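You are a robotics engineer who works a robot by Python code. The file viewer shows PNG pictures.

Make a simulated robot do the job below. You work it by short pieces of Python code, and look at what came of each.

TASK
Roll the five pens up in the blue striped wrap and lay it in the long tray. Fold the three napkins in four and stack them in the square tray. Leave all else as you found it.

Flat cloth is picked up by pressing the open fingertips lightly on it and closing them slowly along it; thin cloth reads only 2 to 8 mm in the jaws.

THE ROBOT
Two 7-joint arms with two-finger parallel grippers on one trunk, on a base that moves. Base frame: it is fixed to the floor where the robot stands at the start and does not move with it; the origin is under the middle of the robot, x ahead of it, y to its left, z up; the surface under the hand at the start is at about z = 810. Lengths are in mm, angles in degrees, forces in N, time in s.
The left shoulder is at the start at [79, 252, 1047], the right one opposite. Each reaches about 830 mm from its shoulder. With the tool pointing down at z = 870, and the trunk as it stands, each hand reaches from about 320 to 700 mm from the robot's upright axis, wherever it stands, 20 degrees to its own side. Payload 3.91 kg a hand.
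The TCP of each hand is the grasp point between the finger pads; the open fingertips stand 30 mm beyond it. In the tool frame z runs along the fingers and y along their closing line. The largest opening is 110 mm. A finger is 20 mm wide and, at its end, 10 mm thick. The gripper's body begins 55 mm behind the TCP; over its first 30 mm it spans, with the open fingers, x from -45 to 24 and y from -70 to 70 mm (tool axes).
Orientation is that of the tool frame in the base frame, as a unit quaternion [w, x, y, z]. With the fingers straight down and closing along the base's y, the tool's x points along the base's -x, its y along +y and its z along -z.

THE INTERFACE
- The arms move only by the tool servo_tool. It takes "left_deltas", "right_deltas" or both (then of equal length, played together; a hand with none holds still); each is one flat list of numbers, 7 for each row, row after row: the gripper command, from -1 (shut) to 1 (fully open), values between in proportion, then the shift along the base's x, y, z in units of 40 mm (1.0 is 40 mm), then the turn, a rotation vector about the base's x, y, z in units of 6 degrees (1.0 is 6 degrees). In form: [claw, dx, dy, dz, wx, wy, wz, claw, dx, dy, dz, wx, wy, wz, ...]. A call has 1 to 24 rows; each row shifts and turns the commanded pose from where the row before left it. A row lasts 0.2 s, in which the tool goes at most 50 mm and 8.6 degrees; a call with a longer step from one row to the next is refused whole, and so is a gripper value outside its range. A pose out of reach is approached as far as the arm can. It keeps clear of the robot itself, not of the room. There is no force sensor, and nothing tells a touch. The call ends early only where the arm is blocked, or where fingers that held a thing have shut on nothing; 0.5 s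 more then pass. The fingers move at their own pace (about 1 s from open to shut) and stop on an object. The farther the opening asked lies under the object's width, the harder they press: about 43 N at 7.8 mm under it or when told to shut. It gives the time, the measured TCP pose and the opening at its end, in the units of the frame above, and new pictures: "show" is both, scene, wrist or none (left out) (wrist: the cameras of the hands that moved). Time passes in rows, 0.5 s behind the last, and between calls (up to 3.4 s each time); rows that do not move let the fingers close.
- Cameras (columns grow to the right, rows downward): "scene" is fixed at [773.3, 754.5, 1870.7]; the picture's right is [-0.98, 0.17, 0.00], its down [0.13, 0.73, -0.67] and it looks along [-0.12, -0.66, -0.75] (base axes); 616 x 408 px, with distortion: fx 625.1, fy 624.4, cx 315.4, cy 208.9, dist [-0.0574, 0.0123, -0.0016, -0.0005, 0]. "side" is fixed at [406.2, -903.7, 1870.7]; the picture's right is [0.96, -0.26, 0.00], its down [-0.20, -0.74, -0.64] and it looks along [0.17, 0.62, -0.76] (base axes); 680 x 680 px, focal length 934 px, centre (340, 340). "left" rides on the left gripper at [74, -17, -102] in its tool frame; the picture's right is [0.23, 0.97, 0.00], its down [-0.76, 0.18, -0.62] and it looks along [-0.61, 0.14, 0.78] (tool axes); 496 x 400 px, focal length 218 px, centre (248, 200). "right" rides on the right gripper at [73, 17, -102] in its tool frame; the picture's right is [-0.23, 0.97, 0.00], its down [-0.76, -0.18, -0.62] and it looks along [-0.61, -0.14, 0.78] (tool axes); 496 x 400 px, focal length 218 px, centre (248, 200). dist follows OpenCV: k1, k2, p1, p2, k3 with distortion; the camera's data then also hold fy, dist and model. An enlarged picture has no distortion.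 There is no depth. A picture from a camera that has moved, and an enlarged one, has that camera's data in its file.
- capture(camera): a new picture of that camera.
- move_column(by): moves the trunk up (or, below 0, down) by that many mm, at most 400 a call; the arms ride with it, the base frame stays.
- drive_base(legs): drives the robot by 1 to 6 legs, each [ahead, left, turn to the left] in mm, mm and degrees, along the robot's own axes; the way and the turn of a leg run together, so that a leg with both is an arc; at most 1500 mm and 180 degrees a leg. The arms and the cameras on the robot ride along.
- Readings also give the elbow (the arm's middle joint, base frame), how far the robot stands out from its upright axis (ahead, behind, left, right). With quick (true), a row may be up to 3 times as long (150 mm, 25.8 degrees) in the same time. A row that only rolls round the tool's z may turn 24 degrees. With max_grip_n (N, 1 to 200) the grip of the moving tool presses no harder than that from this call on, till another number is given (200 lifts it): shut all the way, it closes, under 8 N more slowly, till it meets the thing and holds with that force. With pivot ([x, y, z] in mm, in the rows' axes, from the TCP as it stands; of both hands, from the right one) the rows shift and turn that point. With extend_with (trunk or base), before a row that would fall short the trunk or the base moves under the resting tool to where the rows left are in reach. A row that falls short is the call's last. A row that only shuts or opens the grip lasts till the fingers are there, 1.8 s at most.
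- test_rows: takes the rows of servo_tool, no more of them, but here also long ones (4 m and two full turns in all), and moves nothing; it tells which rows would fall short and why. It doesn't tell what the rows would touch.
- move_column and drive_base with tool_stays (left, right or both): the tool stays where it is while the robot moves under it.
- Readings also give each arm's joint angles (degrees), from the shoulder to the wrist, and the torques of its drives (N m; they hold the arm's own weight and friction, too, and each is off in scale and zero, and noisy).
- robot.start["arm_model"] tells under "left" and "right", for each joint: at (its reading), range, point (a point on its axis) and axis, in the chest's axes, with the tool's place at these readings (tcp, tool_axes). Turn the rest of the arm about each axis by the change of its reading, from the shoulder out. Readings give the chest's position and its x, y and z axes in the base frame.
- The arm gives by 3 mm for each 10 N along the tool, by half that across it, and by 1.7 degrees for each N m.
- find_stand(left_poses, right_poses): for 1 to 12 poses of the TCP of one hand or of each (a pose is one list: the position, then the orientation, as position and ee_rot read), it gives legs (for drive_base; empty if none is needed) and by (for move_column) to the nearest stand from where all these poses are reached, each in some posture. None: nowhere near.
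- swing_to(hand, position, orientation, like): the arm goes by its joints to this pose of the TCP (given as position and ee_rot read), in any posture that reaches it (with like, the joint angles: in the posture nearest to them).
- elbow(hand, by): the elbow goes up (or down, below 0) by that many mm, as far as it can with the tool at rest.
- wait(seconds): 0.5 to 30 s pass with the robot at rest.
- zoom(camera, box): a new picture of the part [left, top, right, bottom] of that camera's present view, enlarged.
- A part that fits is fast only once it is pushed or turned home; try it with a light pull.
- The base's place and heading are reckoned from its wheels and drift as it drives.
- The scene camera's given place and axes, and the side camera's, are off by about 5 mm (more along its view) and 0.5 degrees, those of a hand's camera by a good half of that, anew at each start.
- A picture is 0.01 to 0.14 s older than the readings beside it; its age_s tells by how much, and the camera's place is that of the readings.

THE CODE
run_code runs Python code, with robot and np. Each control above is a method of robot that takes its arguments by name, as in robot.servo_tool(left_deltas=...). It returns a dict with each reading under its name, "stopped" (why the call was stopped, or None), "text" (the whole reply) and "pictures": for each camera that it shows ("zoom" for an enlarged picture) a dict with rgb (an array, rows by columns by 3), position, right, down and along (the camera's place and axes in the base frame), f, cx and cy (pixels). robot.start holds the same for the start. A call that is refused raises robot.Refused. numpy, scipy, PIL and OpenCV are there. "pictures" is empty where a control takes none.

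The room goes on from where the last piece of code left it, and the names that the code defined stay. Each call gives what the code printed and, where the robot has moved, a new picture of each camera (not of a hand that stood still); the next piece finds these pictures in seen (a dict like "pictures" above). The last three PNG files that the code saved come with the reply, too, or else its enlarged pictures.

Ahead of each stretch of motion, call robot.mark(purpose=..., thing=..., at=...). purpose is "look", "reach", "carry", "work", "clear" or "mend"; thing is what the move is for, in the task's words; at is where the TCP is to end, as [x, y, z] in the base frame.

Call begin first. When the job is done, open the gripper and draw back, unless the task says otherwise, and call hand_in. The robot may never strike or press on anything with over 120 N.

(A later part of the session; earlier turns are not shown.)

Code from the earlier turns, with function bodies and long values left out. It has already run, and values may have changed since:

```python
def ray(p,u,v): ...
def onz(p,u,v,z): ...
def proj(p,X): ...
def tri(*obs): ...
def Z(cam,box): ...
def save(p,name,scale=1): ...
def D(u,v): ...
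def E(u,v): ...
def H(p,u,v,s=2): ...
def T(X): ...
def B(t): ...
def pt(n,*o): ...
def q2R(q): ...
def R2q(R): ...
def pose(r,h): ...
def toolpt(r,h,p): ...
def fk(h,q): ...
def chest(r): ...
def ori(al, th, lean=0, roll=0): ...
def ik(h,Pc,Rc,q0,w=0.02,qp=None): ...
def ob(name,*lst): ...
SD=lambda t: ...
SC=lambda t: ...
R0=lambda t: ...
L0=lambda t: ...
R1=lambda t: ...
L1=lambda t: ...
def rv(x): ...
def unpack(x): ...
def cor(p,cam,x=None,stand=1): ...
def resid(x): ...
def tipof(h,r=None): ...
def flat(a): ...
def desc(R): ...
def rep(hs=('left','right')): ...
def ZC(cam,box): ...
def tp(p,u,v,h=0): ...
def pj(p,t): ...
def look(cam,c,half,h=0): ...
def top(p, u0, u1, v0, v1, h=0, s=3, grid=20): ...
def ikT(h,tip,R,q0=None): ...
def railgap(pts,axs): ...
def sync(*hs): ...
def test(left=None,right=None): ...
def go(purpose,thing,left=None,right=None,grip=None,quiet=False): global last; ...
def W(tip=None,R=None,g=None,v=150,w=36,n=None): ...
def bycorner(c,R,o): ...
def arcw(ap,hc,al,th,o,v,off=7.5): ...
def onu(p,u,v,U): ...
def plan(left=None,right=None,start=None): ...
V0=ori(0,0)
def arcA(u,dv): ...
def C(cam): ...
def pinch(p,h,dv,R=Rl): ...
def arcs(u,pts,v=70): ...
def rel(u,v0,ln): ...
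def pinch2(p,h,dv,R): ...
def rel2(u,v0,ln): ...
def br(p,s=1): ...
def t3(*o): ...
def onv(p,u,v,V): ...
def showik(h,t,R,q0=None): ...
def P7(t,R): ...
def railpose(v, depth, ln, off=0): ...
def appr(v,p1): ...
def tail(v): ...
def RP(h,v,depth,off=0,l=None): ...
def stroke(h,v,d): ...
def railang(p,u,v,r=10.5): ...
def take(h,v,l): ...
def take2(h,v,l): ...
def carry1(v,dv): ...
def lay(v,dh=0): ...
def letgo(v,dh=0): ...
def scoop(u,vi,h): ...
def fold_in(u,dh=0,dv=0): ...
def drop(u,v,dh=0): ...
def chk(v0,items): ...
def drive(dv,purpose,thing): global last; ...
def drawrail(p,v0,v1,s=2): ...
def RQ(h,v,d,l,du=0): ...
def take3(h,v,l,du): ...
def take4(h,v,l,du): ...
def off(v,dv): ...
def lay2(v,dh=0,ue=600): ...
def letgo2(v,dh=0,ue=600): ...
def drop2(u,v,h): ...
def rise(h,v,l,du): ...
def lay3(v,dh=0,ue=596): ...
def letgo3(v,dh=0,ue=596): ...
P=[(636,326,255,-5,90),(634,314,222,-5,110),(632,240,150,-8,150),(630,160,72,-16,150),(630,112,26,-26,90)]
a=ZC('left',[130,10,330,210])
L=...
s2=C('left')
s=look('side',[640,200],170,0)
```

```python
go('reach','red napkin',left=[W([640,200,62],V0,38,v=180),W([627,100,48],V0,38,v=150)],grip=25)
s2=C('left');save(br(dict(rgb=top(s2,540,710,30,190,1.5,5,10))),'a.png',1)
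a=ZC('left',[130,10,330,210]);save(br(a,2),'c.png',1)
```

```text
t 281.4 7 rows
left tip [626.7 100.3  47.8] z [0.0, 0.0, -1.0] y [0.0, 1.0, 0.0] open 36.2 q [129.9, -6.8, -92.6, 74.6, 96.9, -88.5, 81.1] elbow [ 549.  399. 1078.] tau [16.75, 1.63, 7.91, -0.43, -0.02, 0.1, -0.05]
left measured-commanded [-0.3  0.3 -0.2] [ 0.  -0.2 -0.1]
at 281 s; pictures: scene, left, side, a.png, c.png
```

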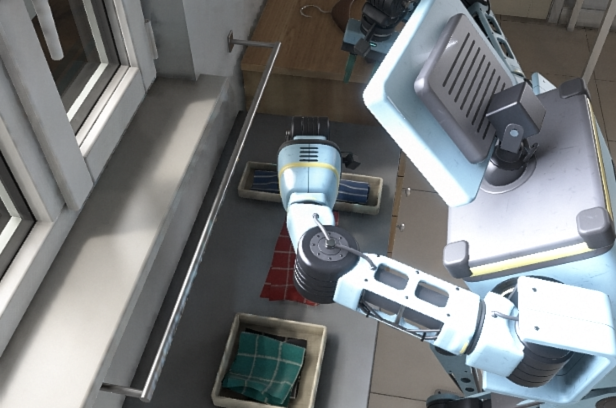

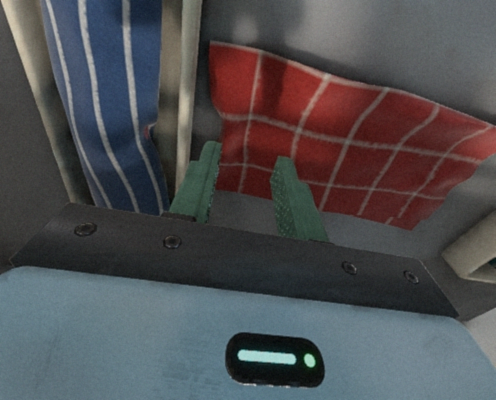

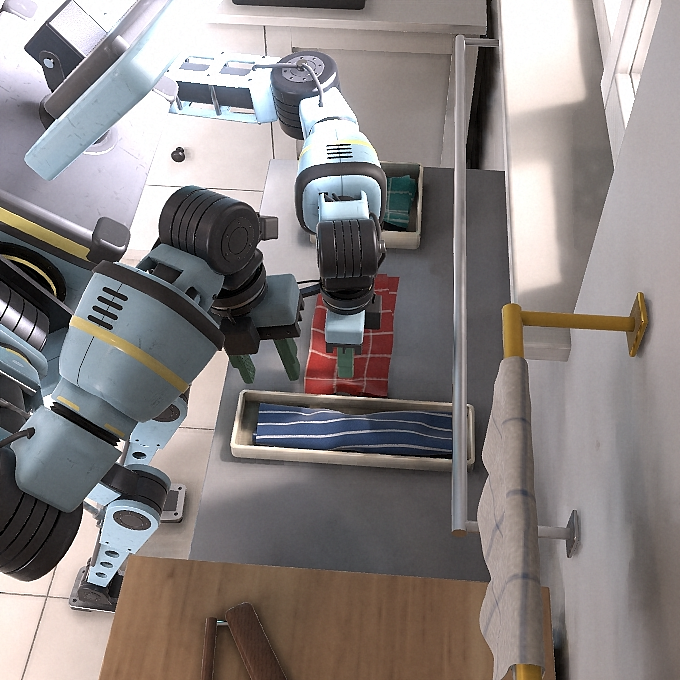

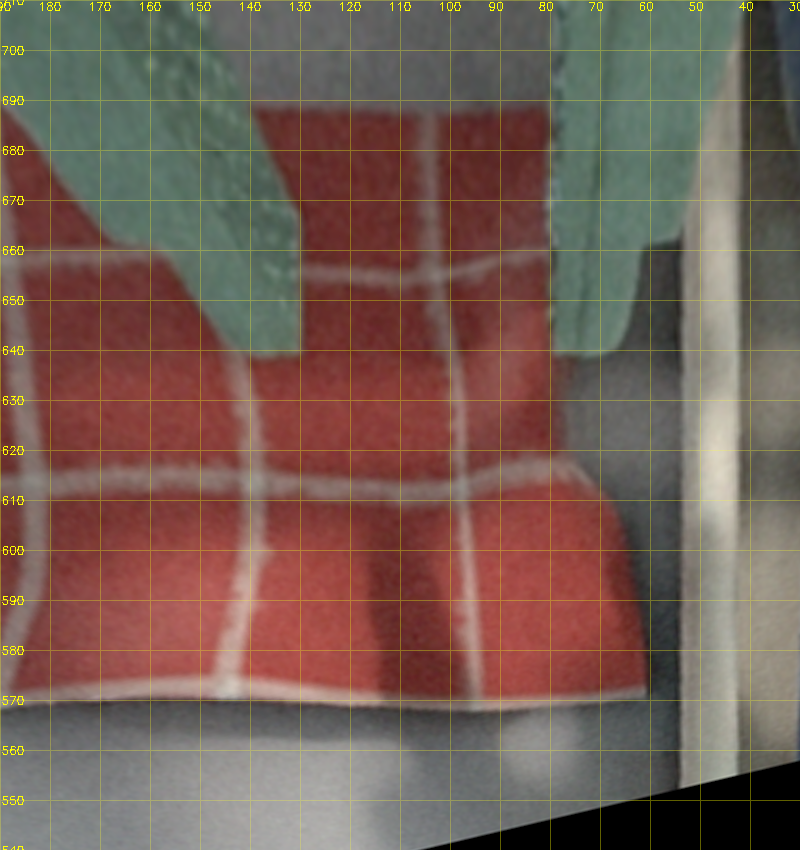

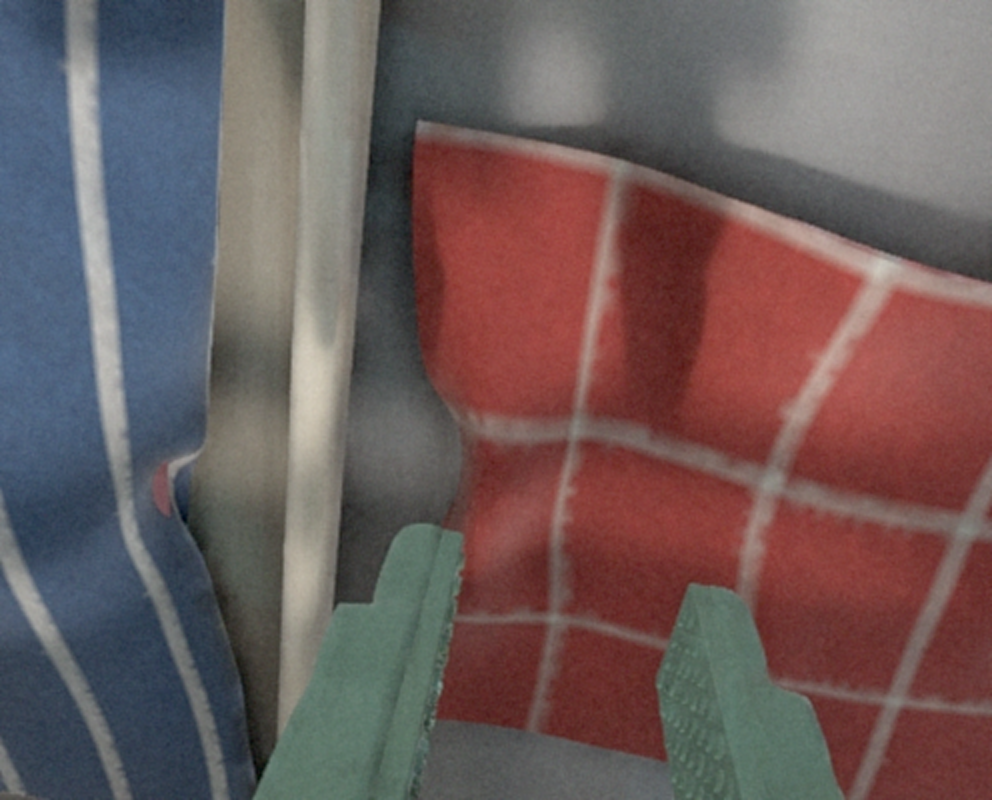

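```python
g0=33;ve=74;vi=ve+g0;u=628
L=[W([u,ve+g0/2,18],ori(0,0,0.6),g0,v=90),W([u,ve+g0/2,0.5],ori(0,0,0.6),v=30),W(n=0.5),W([u,vi-(g0-3.6)/2,0.5],ori(0,0,1.1),g0-3.6,n=1),W([u,vi-8,0.5],ori(0,0,1.7),16,n=4),W([u,vi-2,0.5],ori(0,0,1.7),0,n=4),W(n=1)]
go('reach','red napkin',left=L,grip=25)
a=ZC('left',[150,40,350,210]);save(br(a,2),'a.png',1)
```

```text
t 285.1 16 rows
left tip [627.3 103.2   4.9] z [0.0, 0.02, -1.0] y [0.0, 1.0, 0.02] open 2.6 q [125.7, -7.2, -95.1, 74.2, 93.3, -86.6, 81.0] elbow [ 550.  397. 1053.] tau [12.95, 1.68, 3.75, -0.05, -0.24, -0.38, -0.05]
left measured-commanded [-0.7 -1.8  4.4] [-0.5 -0.2 -0.2]
at 285 s; pictures: scene, left, side, a.png
```

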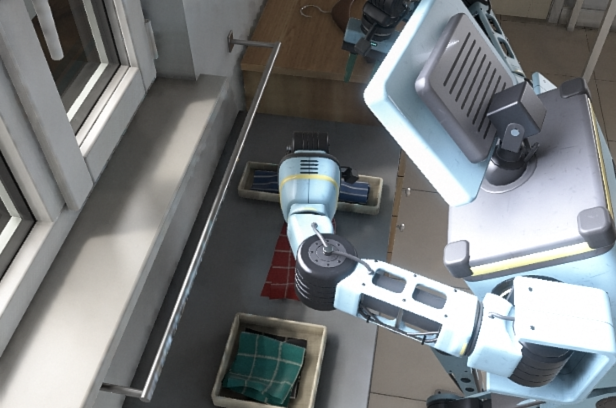

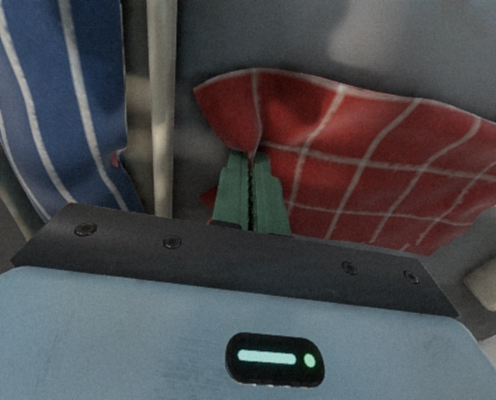

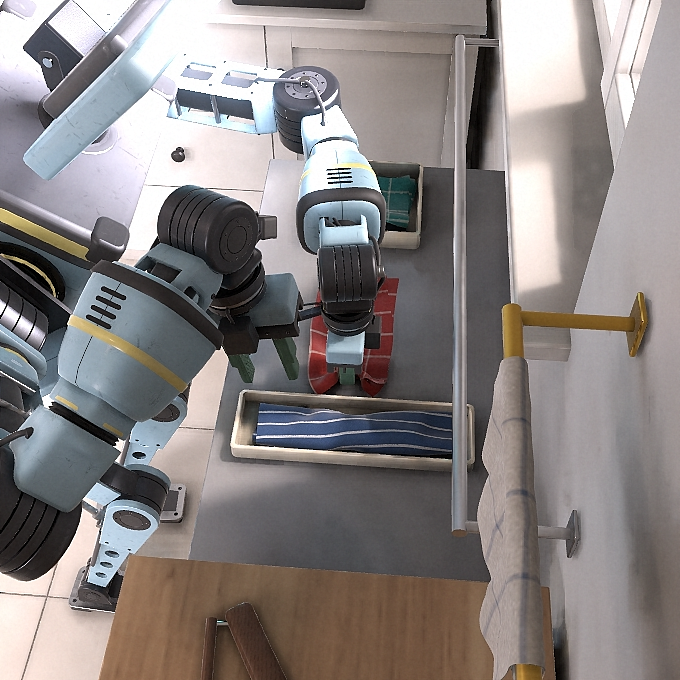

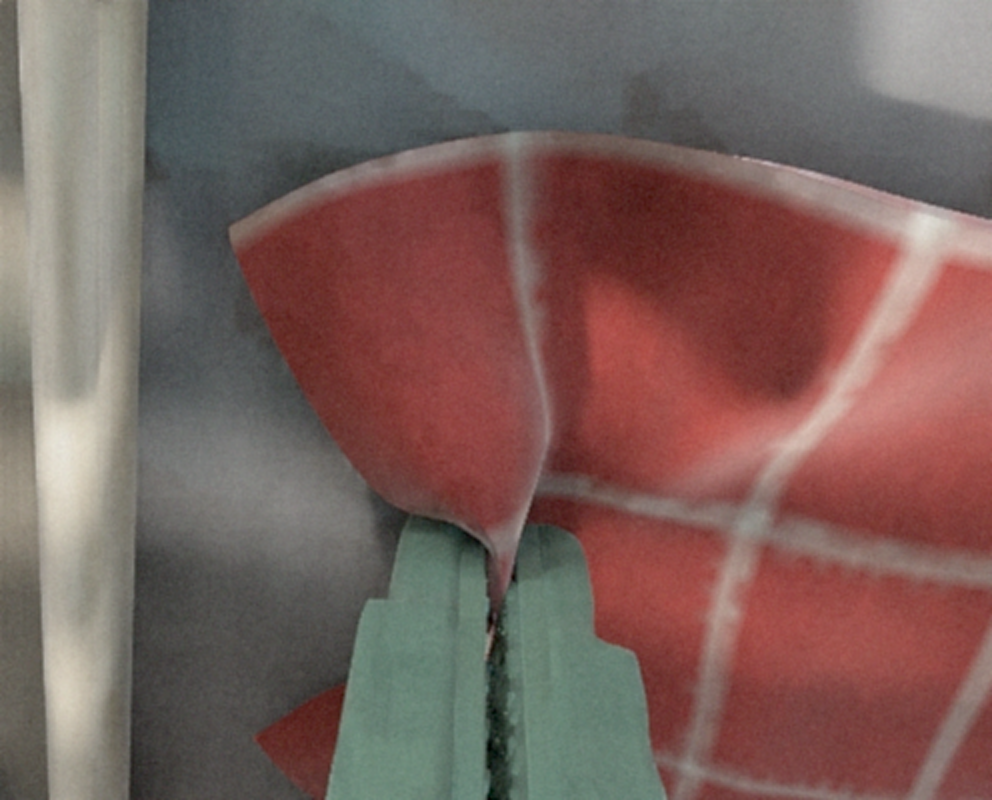

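```python
P=[(628,116,35,-3,70),(634,205,128,-8,150),(640,305,228,-6,150),(641,395,218,-6,140),(642,485,168,-6,140),(642,550,136,-5,90)]
L=[W([u_,a_,h_],ori(0,0,l_),v=s_) for u_,a_,h_,l_,s_ in P]
test(L)
go('carry','red napkin',left=L,grip=25)
s2=C('left');save(br(dict(rgb=top(s2,540,730,350,570,28,4))),'b.png',1)
s=look('side',[636,460],130,60);save(br(s,1.3),'c.png',1)
a=ZC('left',[60,0,330,220]);save(br(a,2),'a.png',1)
```

```text
23 rows every row is in reach
t 290.2 23 rows
left tip [641.8 550.4 136. ] z [0.0, -0.09, -1.0] y [0.0, 1.0, -0.09] open 2.6 q [131.8, 61.8, -80.4, 102.9, 101.8, -102.1, 43.3] elbow [ 404.  747. 1075.] tau [13.73, -1.93, 7.87, -1.11, -0.06, 0.0, -0.01]
left measured-commanded [-0.2  0.4  0. ] [-0.1 -0.1 -0.2]
at 290 s; pictures: scene, left, side, b.png, c.png, a.png
```

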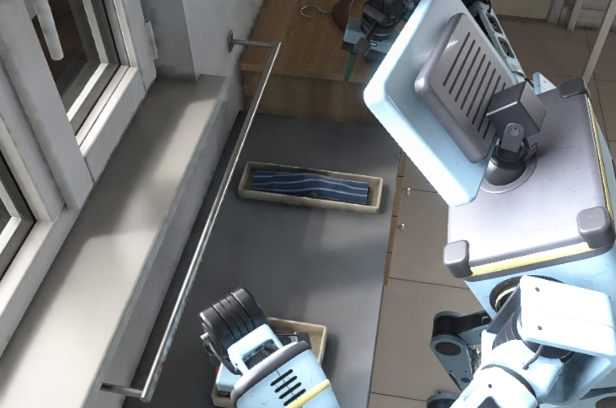

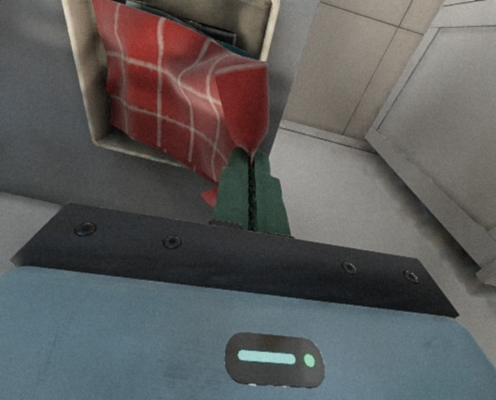

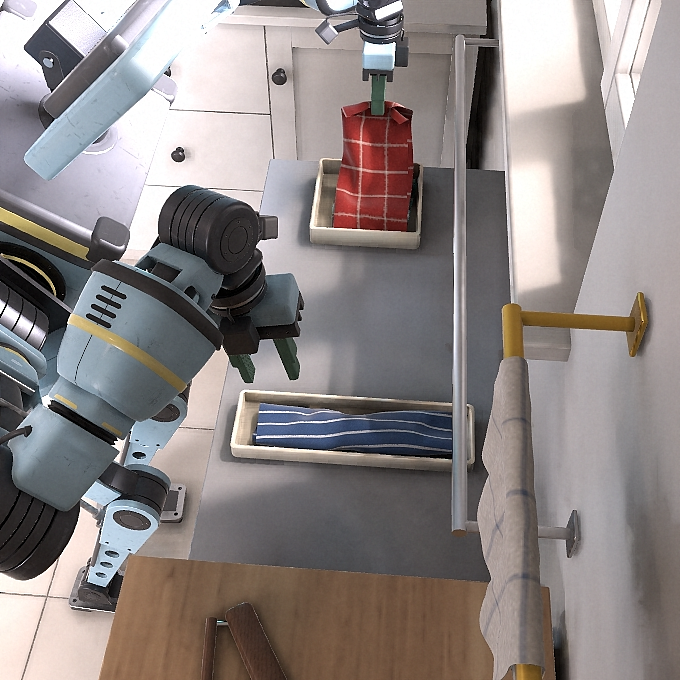

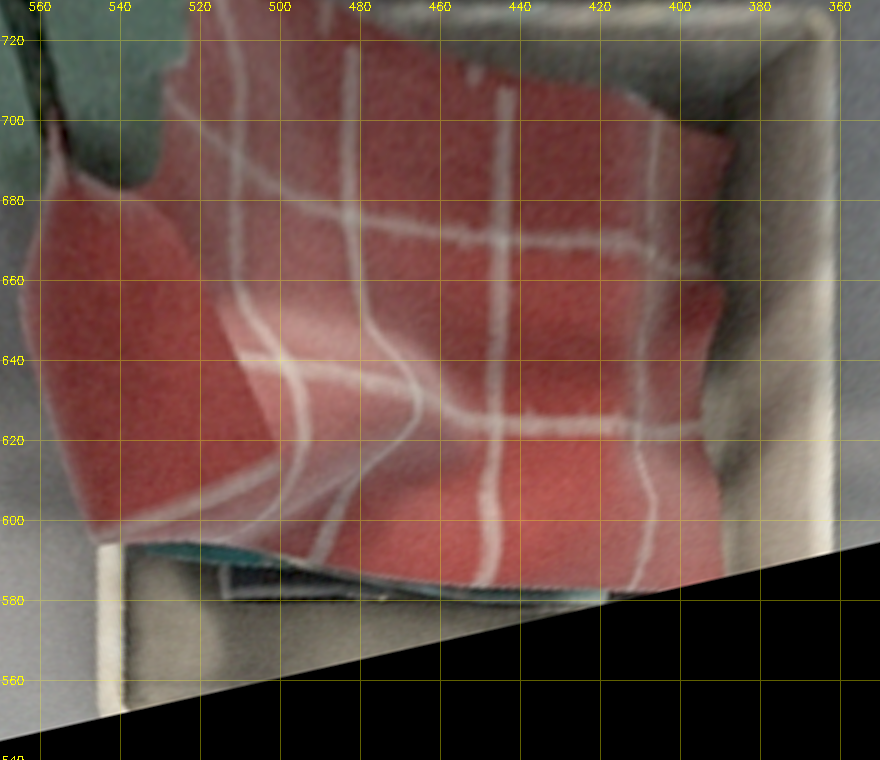

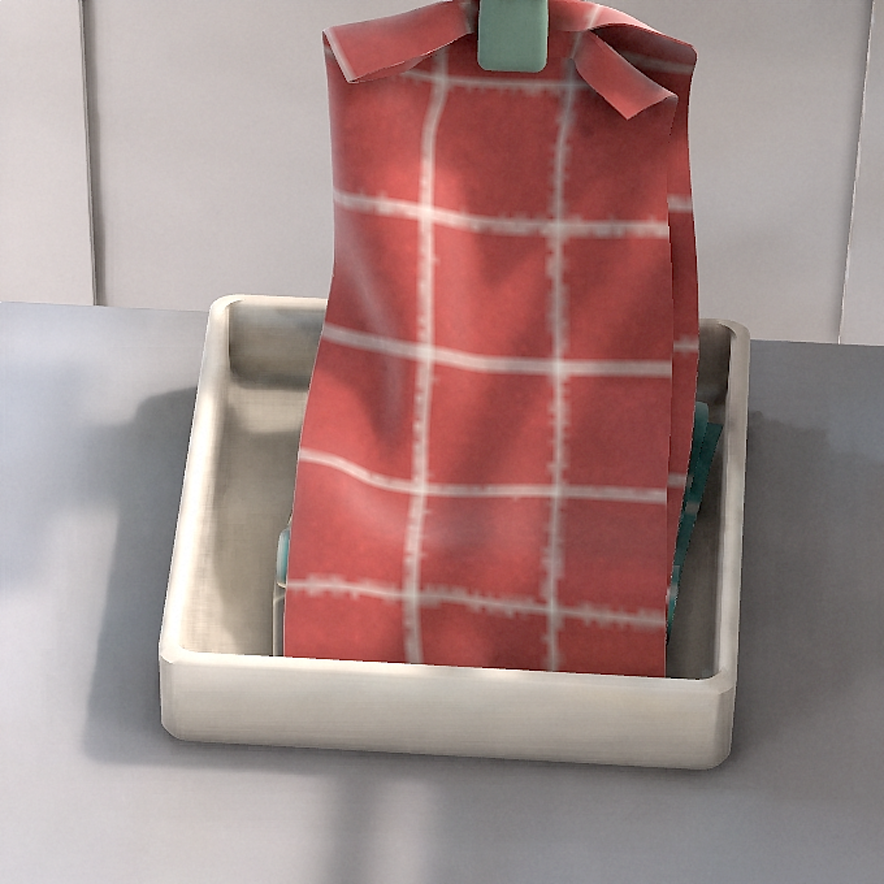

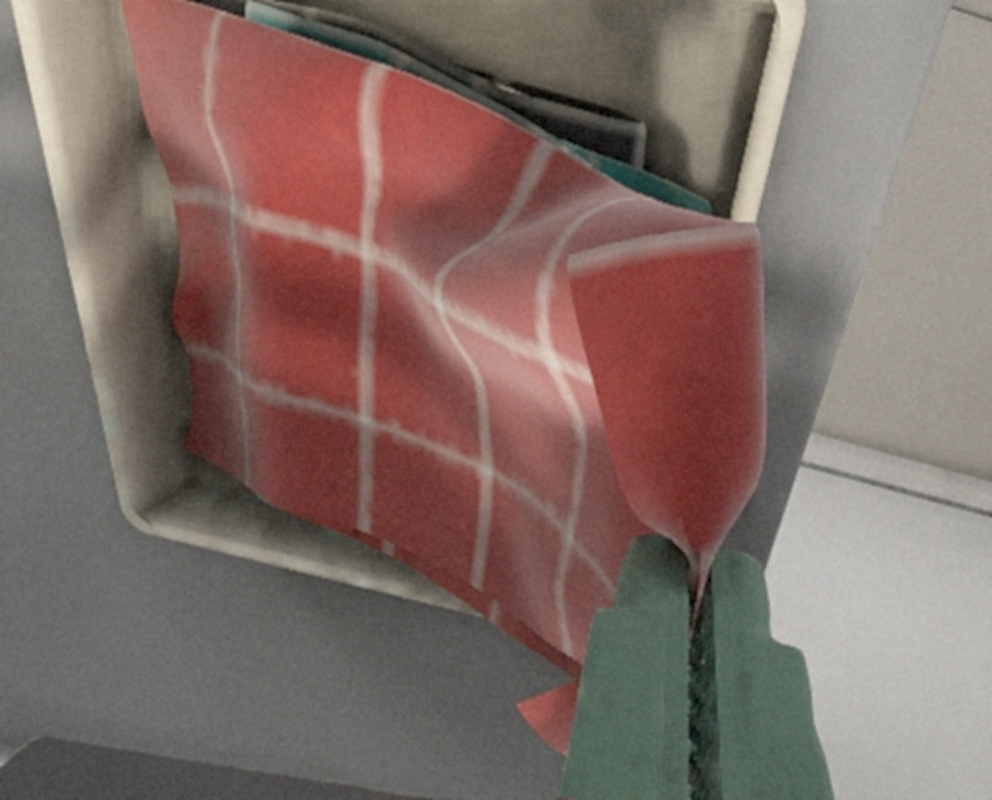

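```python
go('work','red napkin',left=[W([641,574,136],ori(0,0,-4),v=50)],grip=25)
s2=C('left');save(br(dict(rgb=top(s2,540,730,350,570,28,4))),'b.png',1)
sS=look('side',[636,460],130,60);save(br(sS,1.3),'c.png',1)
a=ZC('left',[60,0,330,220]);save(br(a,2),'a.png',1)
```

```text
t 291.2 3 rows
left tip [641.  574.2 136. ] z [-0.0, -0.07, -1.0] y [0.0, 1.0, -0.07] open 2.6 q [131.6, 63.6, -80.2, 101.7, 100.7, -103.5, 40.1] elbow [ 395.  753. 1073.] tau [13.01, -1.53, 8.08, -0.86, -0.05, 0.03, 0.0]
left measured-commanded [ 0.   0.2 -0. ] [-0.1  0.1 -0.2]
at 292 s; pictures: scene, left, side, b.png, c.png, a.png
```

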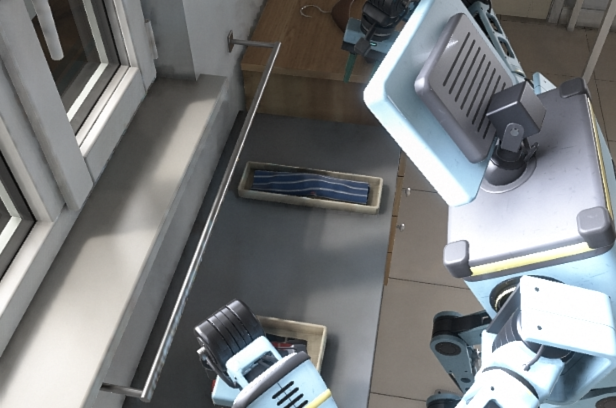

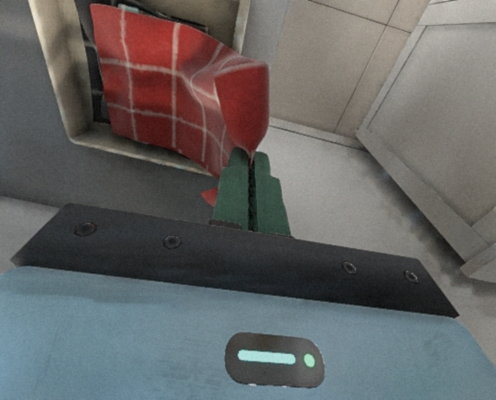

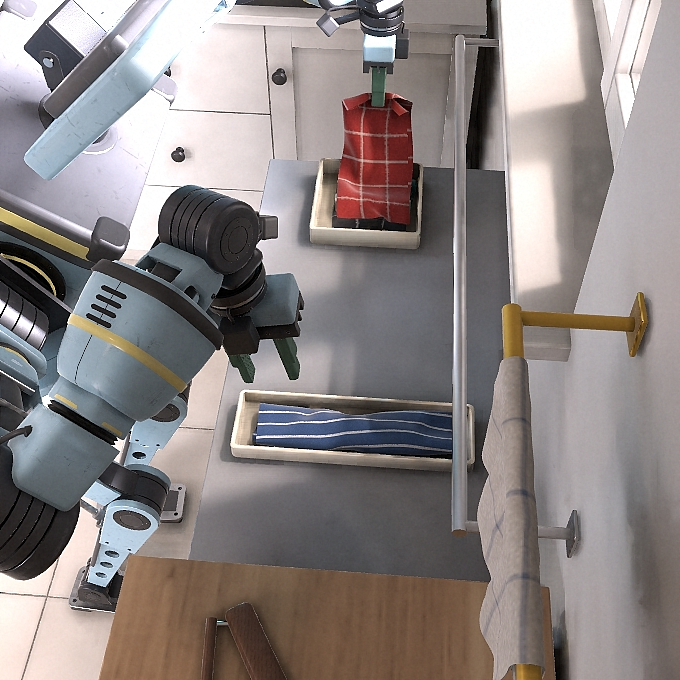

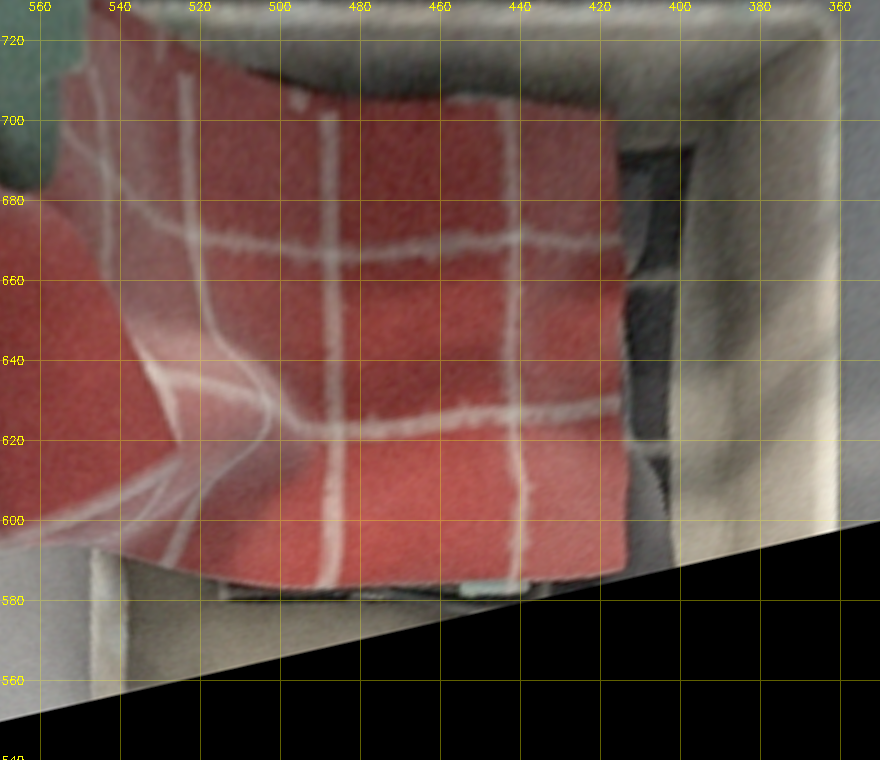

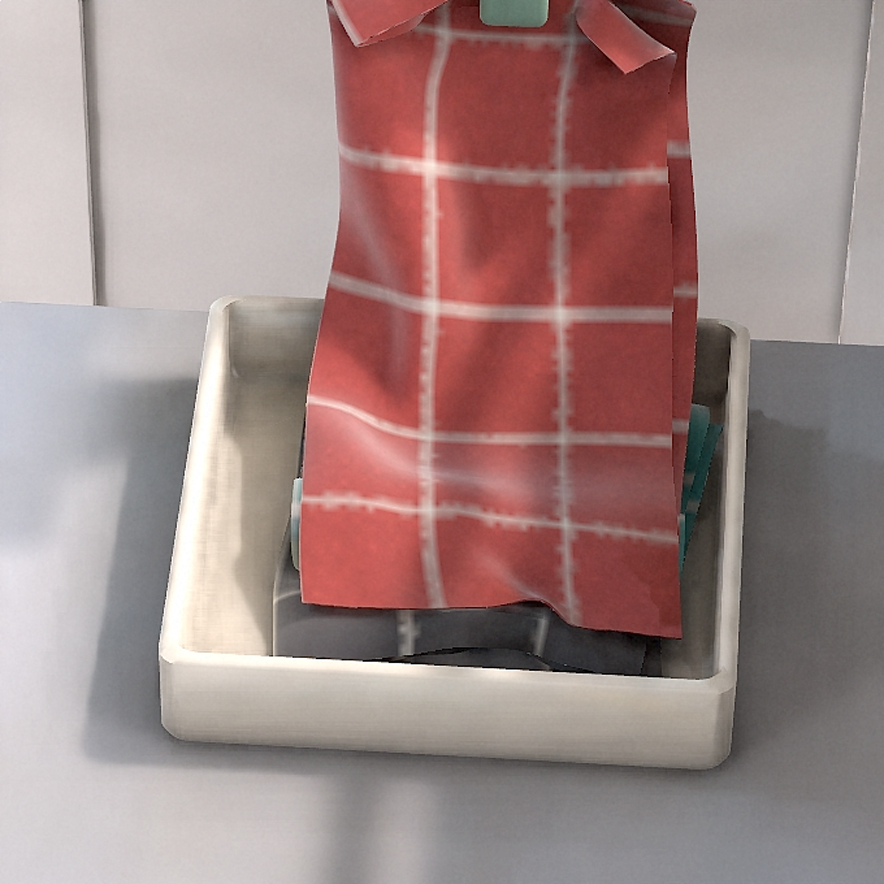

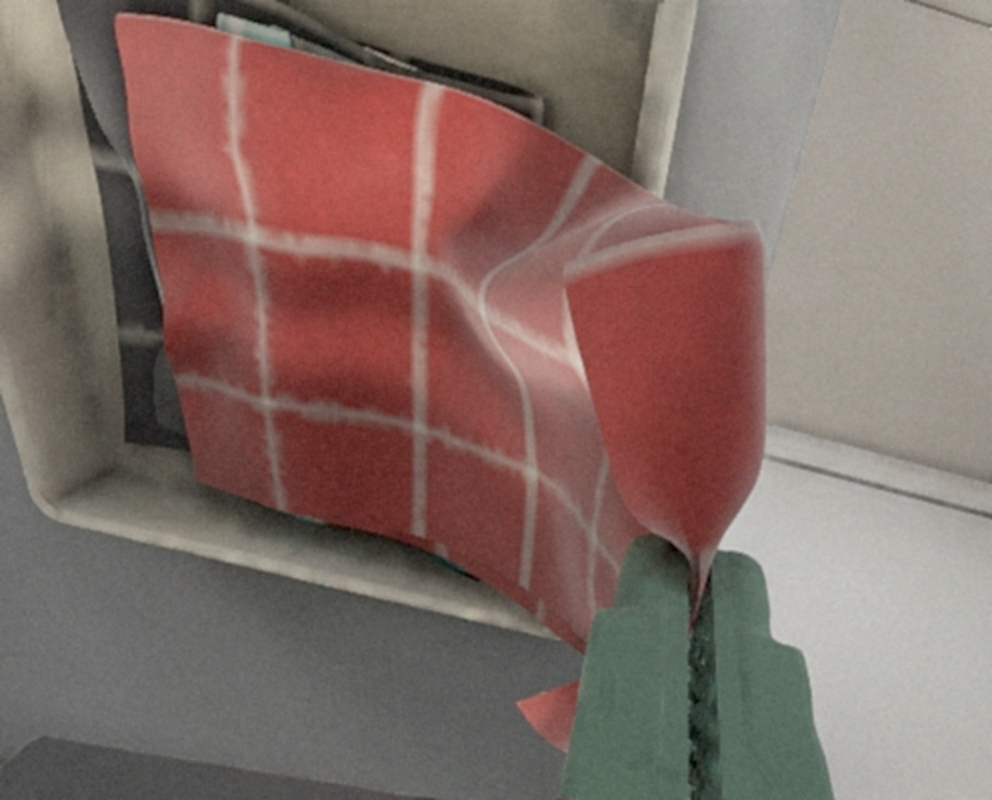

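```python
for k,(p_,q_) in {'l1 near':((430,510),(252,237)),'l1 far':((567,525),(266,402)),'l2 near':((428,437),(420,266)),'l2 far':((566,438),(420,428)),'end near':((301,603),(117,17)),'end far':((682,638),(197,481)),'green corner':((296,568),(218,15))}.items():
    print(k,t3((sS,p_[0]/1.3,p_[1]/1.3),(a,q_[0]/2,q_[1]/2)))
z2=ZC('side',[325,165,425,240]);save(br(z2,1.5),'b.png',1)
z3=ZC('scene',[270,320,335,395]);save(br(z3,1.5),'a.png',1)
z4=ZC('left',[90,0,230,60]);save(br(z4,2),'c.png',1)
```

```text
l1 near (array([625.6, 446.7,  36.2]), [0.4, 0.4])
l1 far (array([668.8, 445.3,  34.1]), [0.5, 0.5])
l2 near (array([622.6, 488. ,  30.5]), [0.1, 0.1])
l2 far (array([666.2, 489.5,  31.4]), [0.8, 0.8])
end near (array([588.2, 413.3,  25. ]), [0.2, 0.2])
end far (array([707.1, 412. ,  19.6]), [0.3, 0.3])
green corner (array([583.6, 434.9,  19.8]), [0.9, 0.9])
at 292 s; pictures: b.png, a.png, c.png
```

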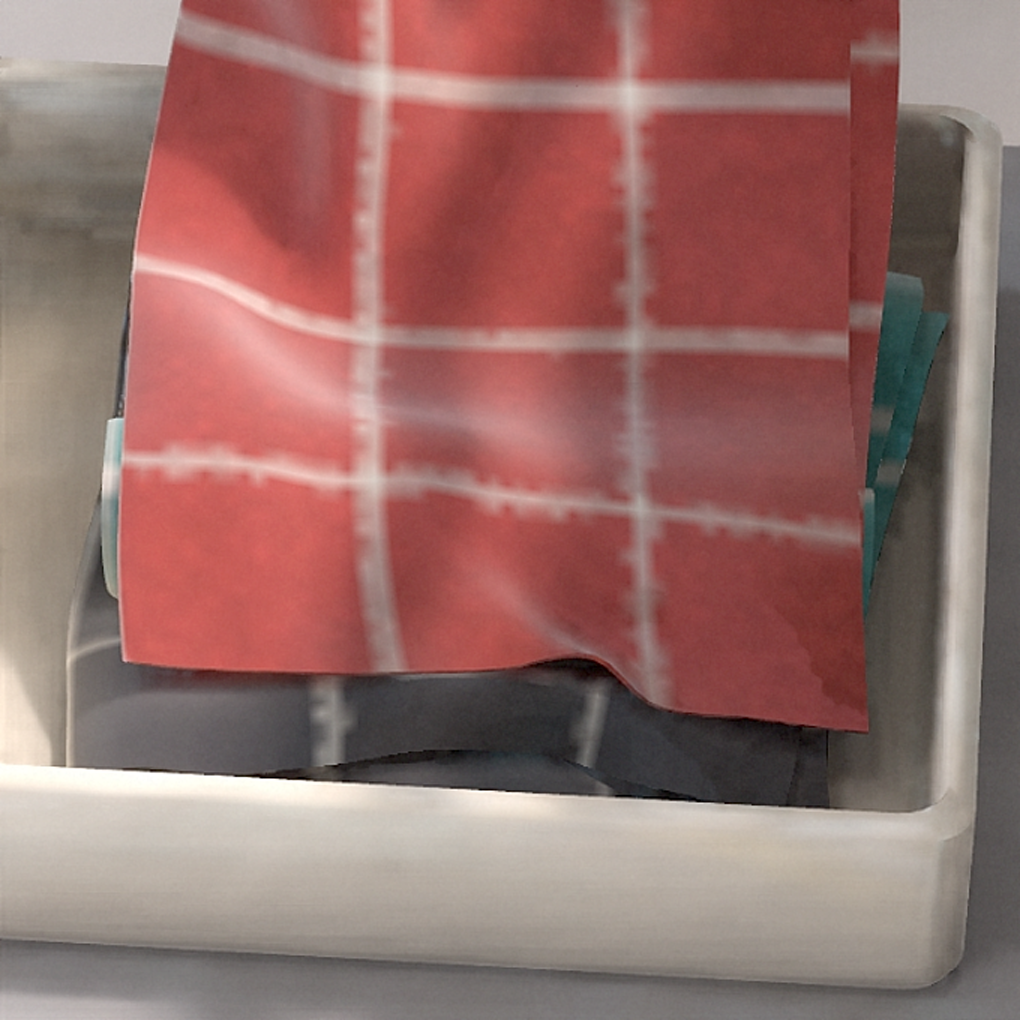

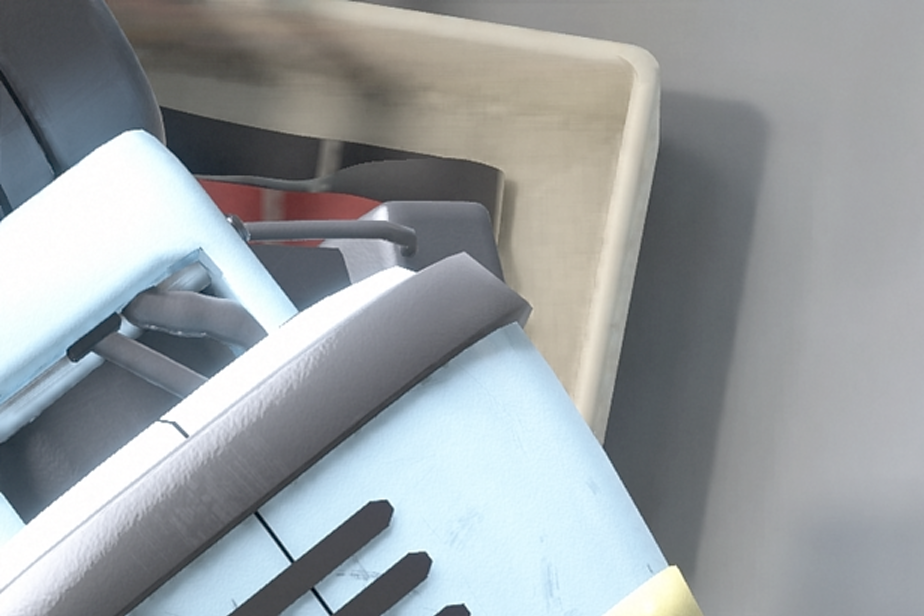

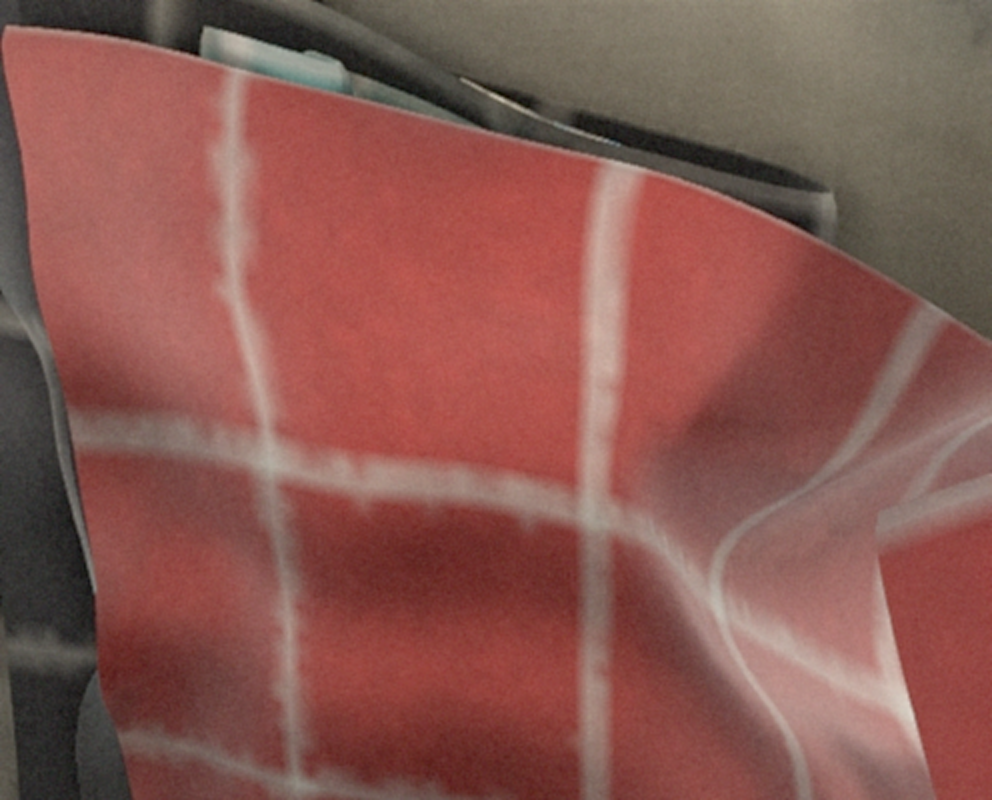

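```python
P=[(641,505,155,-5,130),(641,440,205,-5,130),(641,398,268,-5,120)]
L=[W([u_,a_,h_],ori(0,0,l_),v=s_) for u_,a_,h_,l_,s_ in P]
go('mend','red napkin',left=L,grip=25)
s2=C('left');save(br(dict(rgb=top(s2,540,730,350,570,25,4))),'b.png',1)
sS=look('side',[636,430],130,110);save(br(sS,1.3),'c.png',1)
a=ZC('left',[240,0,420,180]);save(br(a,2.2),'a.png',1)
```

```text
t 294.1 10 rows
left tip [640.2 398.7 267.9] z [0.0, -0.09, -1.0] y [0.0, 1.0, -0.09] open 2.6 q [148.2, 37.3, -80.9, 91.8, 114.5, -108.2, 61.3] elbow [ 478.  647. 1165.] tau [15.58, -1.3, 7.41, -2.21, -0.01, 0.22, -0.04]
left measured-commanded [-0.8  0.7 -0.1] [ 0.1 -0.1 -0.1]
at 295 s; pictures: scene, left, side, b.png, c.png, a.png
```

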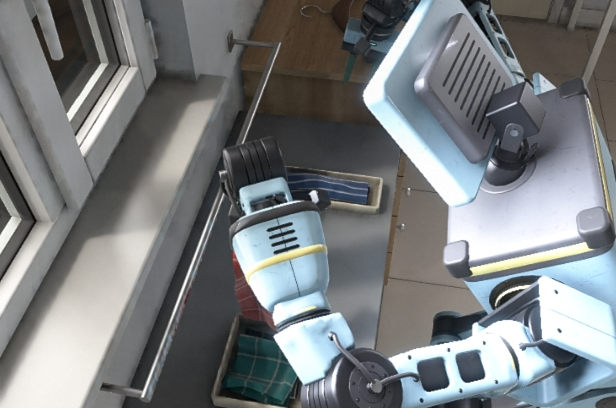

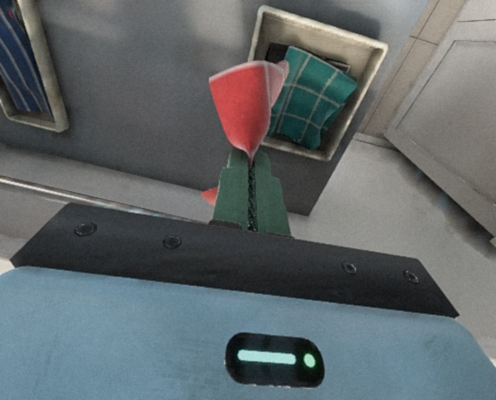

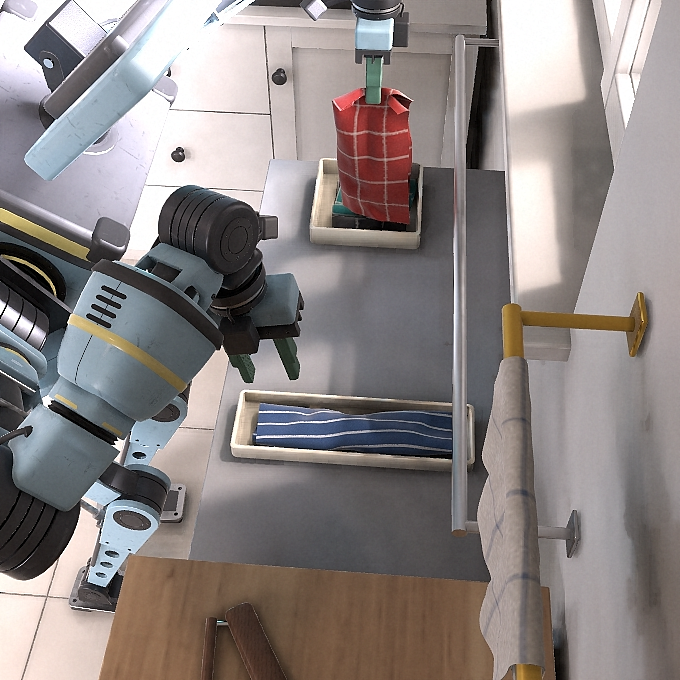

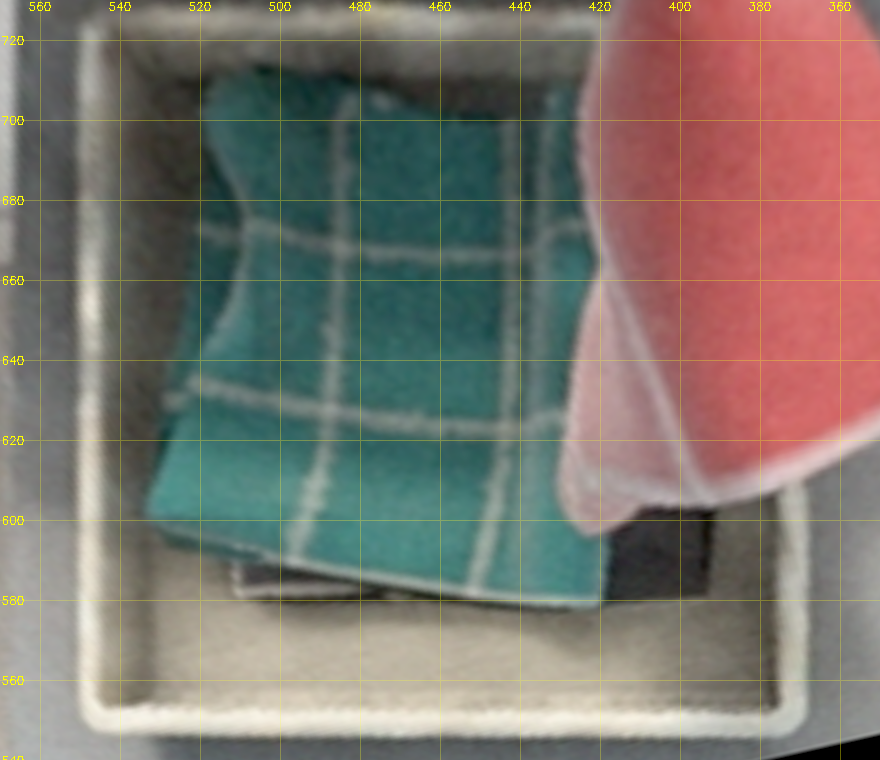

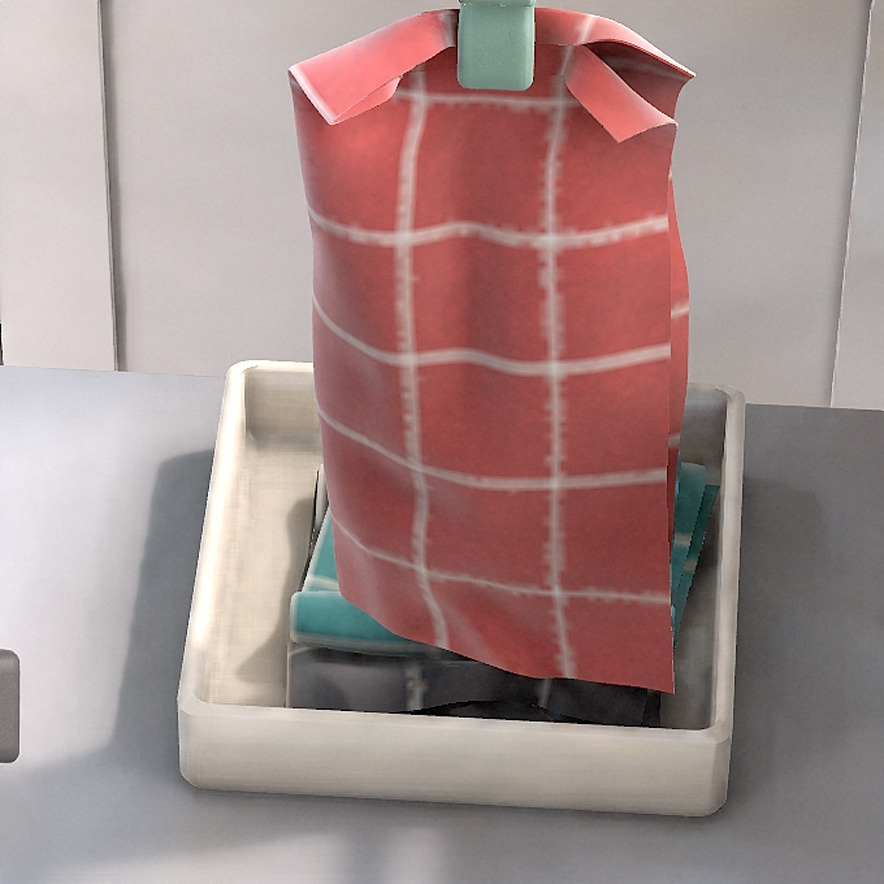

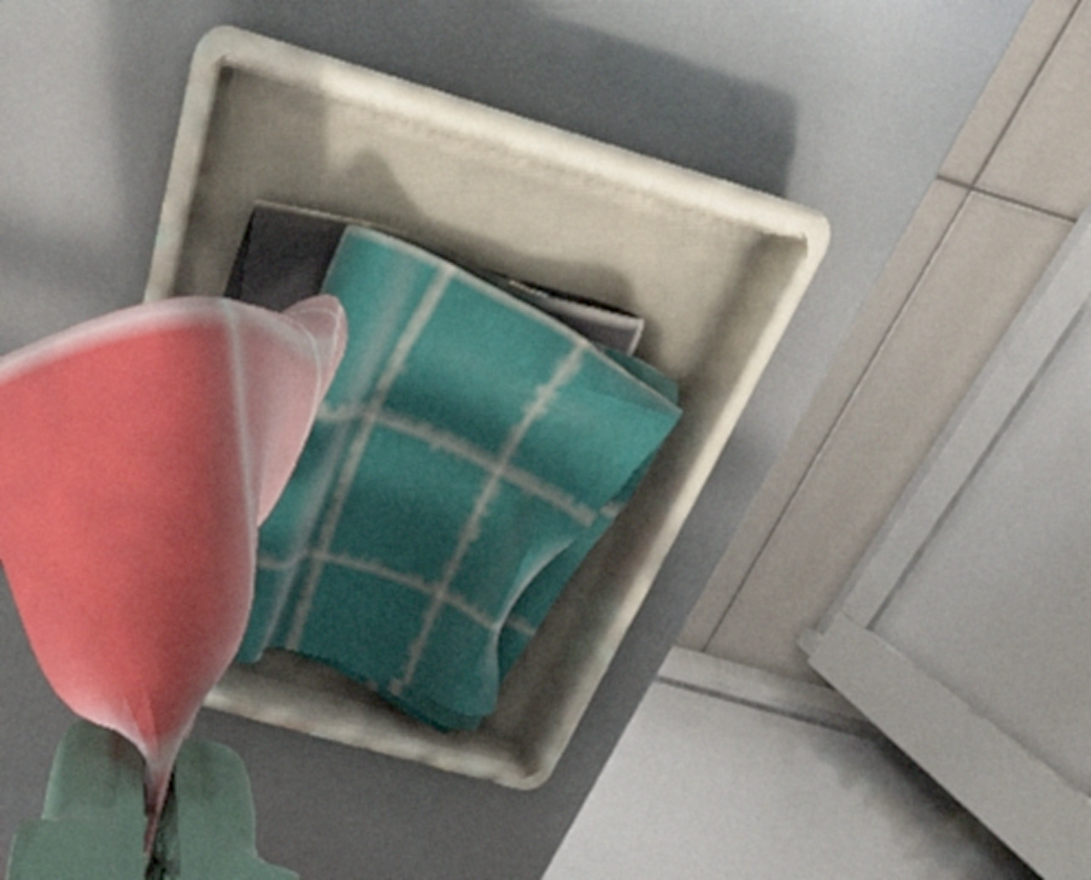

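```python
sC=ZC('scene',[215,290,315,408]);save(br(sC,2),'a.png',1)
for V in (380,390,400): print(V,onv(sS,674/1.3,692/1.3,V))
print(t3((sS,341/1.3,592/1.3),(a,335/2.2,297/2.2)))
print('loop',t3((sS,293/1.3,600/1.3),(a,385/2.2,235/2.2)))
```

```text
380 [705.  380.   48.6]
390 [705.1 390.   39.3]
400 [705.3 400.   30. ]
(array([595.7, 422. ,  45.6]), [0.4, 0.4])
loop (array([579.3, 431.5,  32.5]), [0.3, 0.3])
at 295 s; pictures: a.png
```

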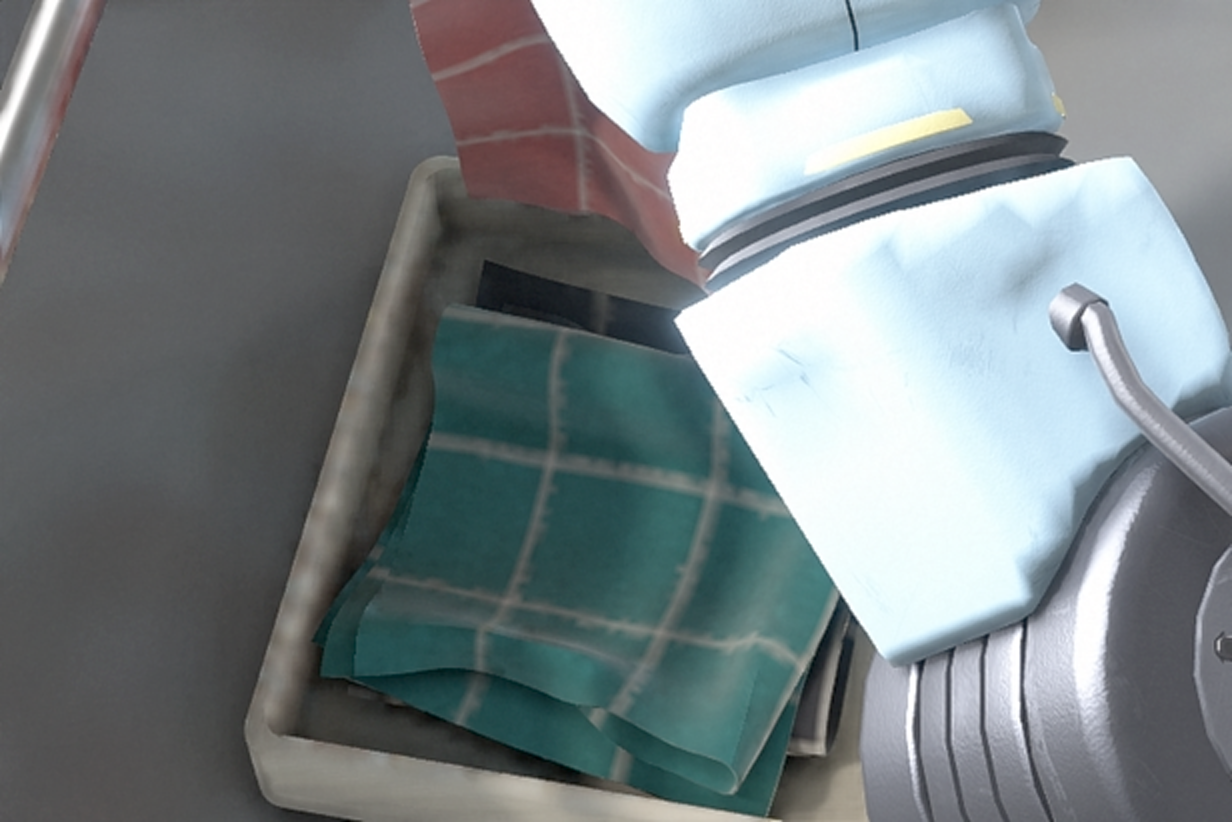

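```python
P=[(640,399,254,-5,60),(640,420,242,-6,70),(640,452,217,-6,90),(641,492,176,-6,110),(641,534,136,-6,100)]
L=[W([u_,a_,h_],ori(0,0,l_),v=s_) for u_,a_,h_,l_,s_ in P]
go('work','red napkin',left=L,grip=25)
s2=C('left');save(br(dict(rgb=top(s2,540,730,350,570,28,4))),'b.png',1)
sS=look('side',[636,460],130,60);save(br(sS,1.3),'c.png',1)
a=ZC('left',[60,0,330,220]);save(br(a,2),'a.png',1)
```

```text
t 298.0 11 rows
left tip [640.5 533.8 136. ] z [-0.0, -0.11, -0.99] y [0.0, 0.99, -0.11] open 2.6 q [134.8, 60.7, -84.1, 103.7, 103.9, -99.7, 45.2] elbow [ 408.  743. 1082.] tau [14.44, -1.43, 8.1, -1.1, -0.03, 0.04, 0.0]
left measured-commanded [-0.5 -0.2 -0. ] [-0.1  0.2 -0.1]
at 298 s; pictures: scene, left, side, b.png, c.png, a.png
```

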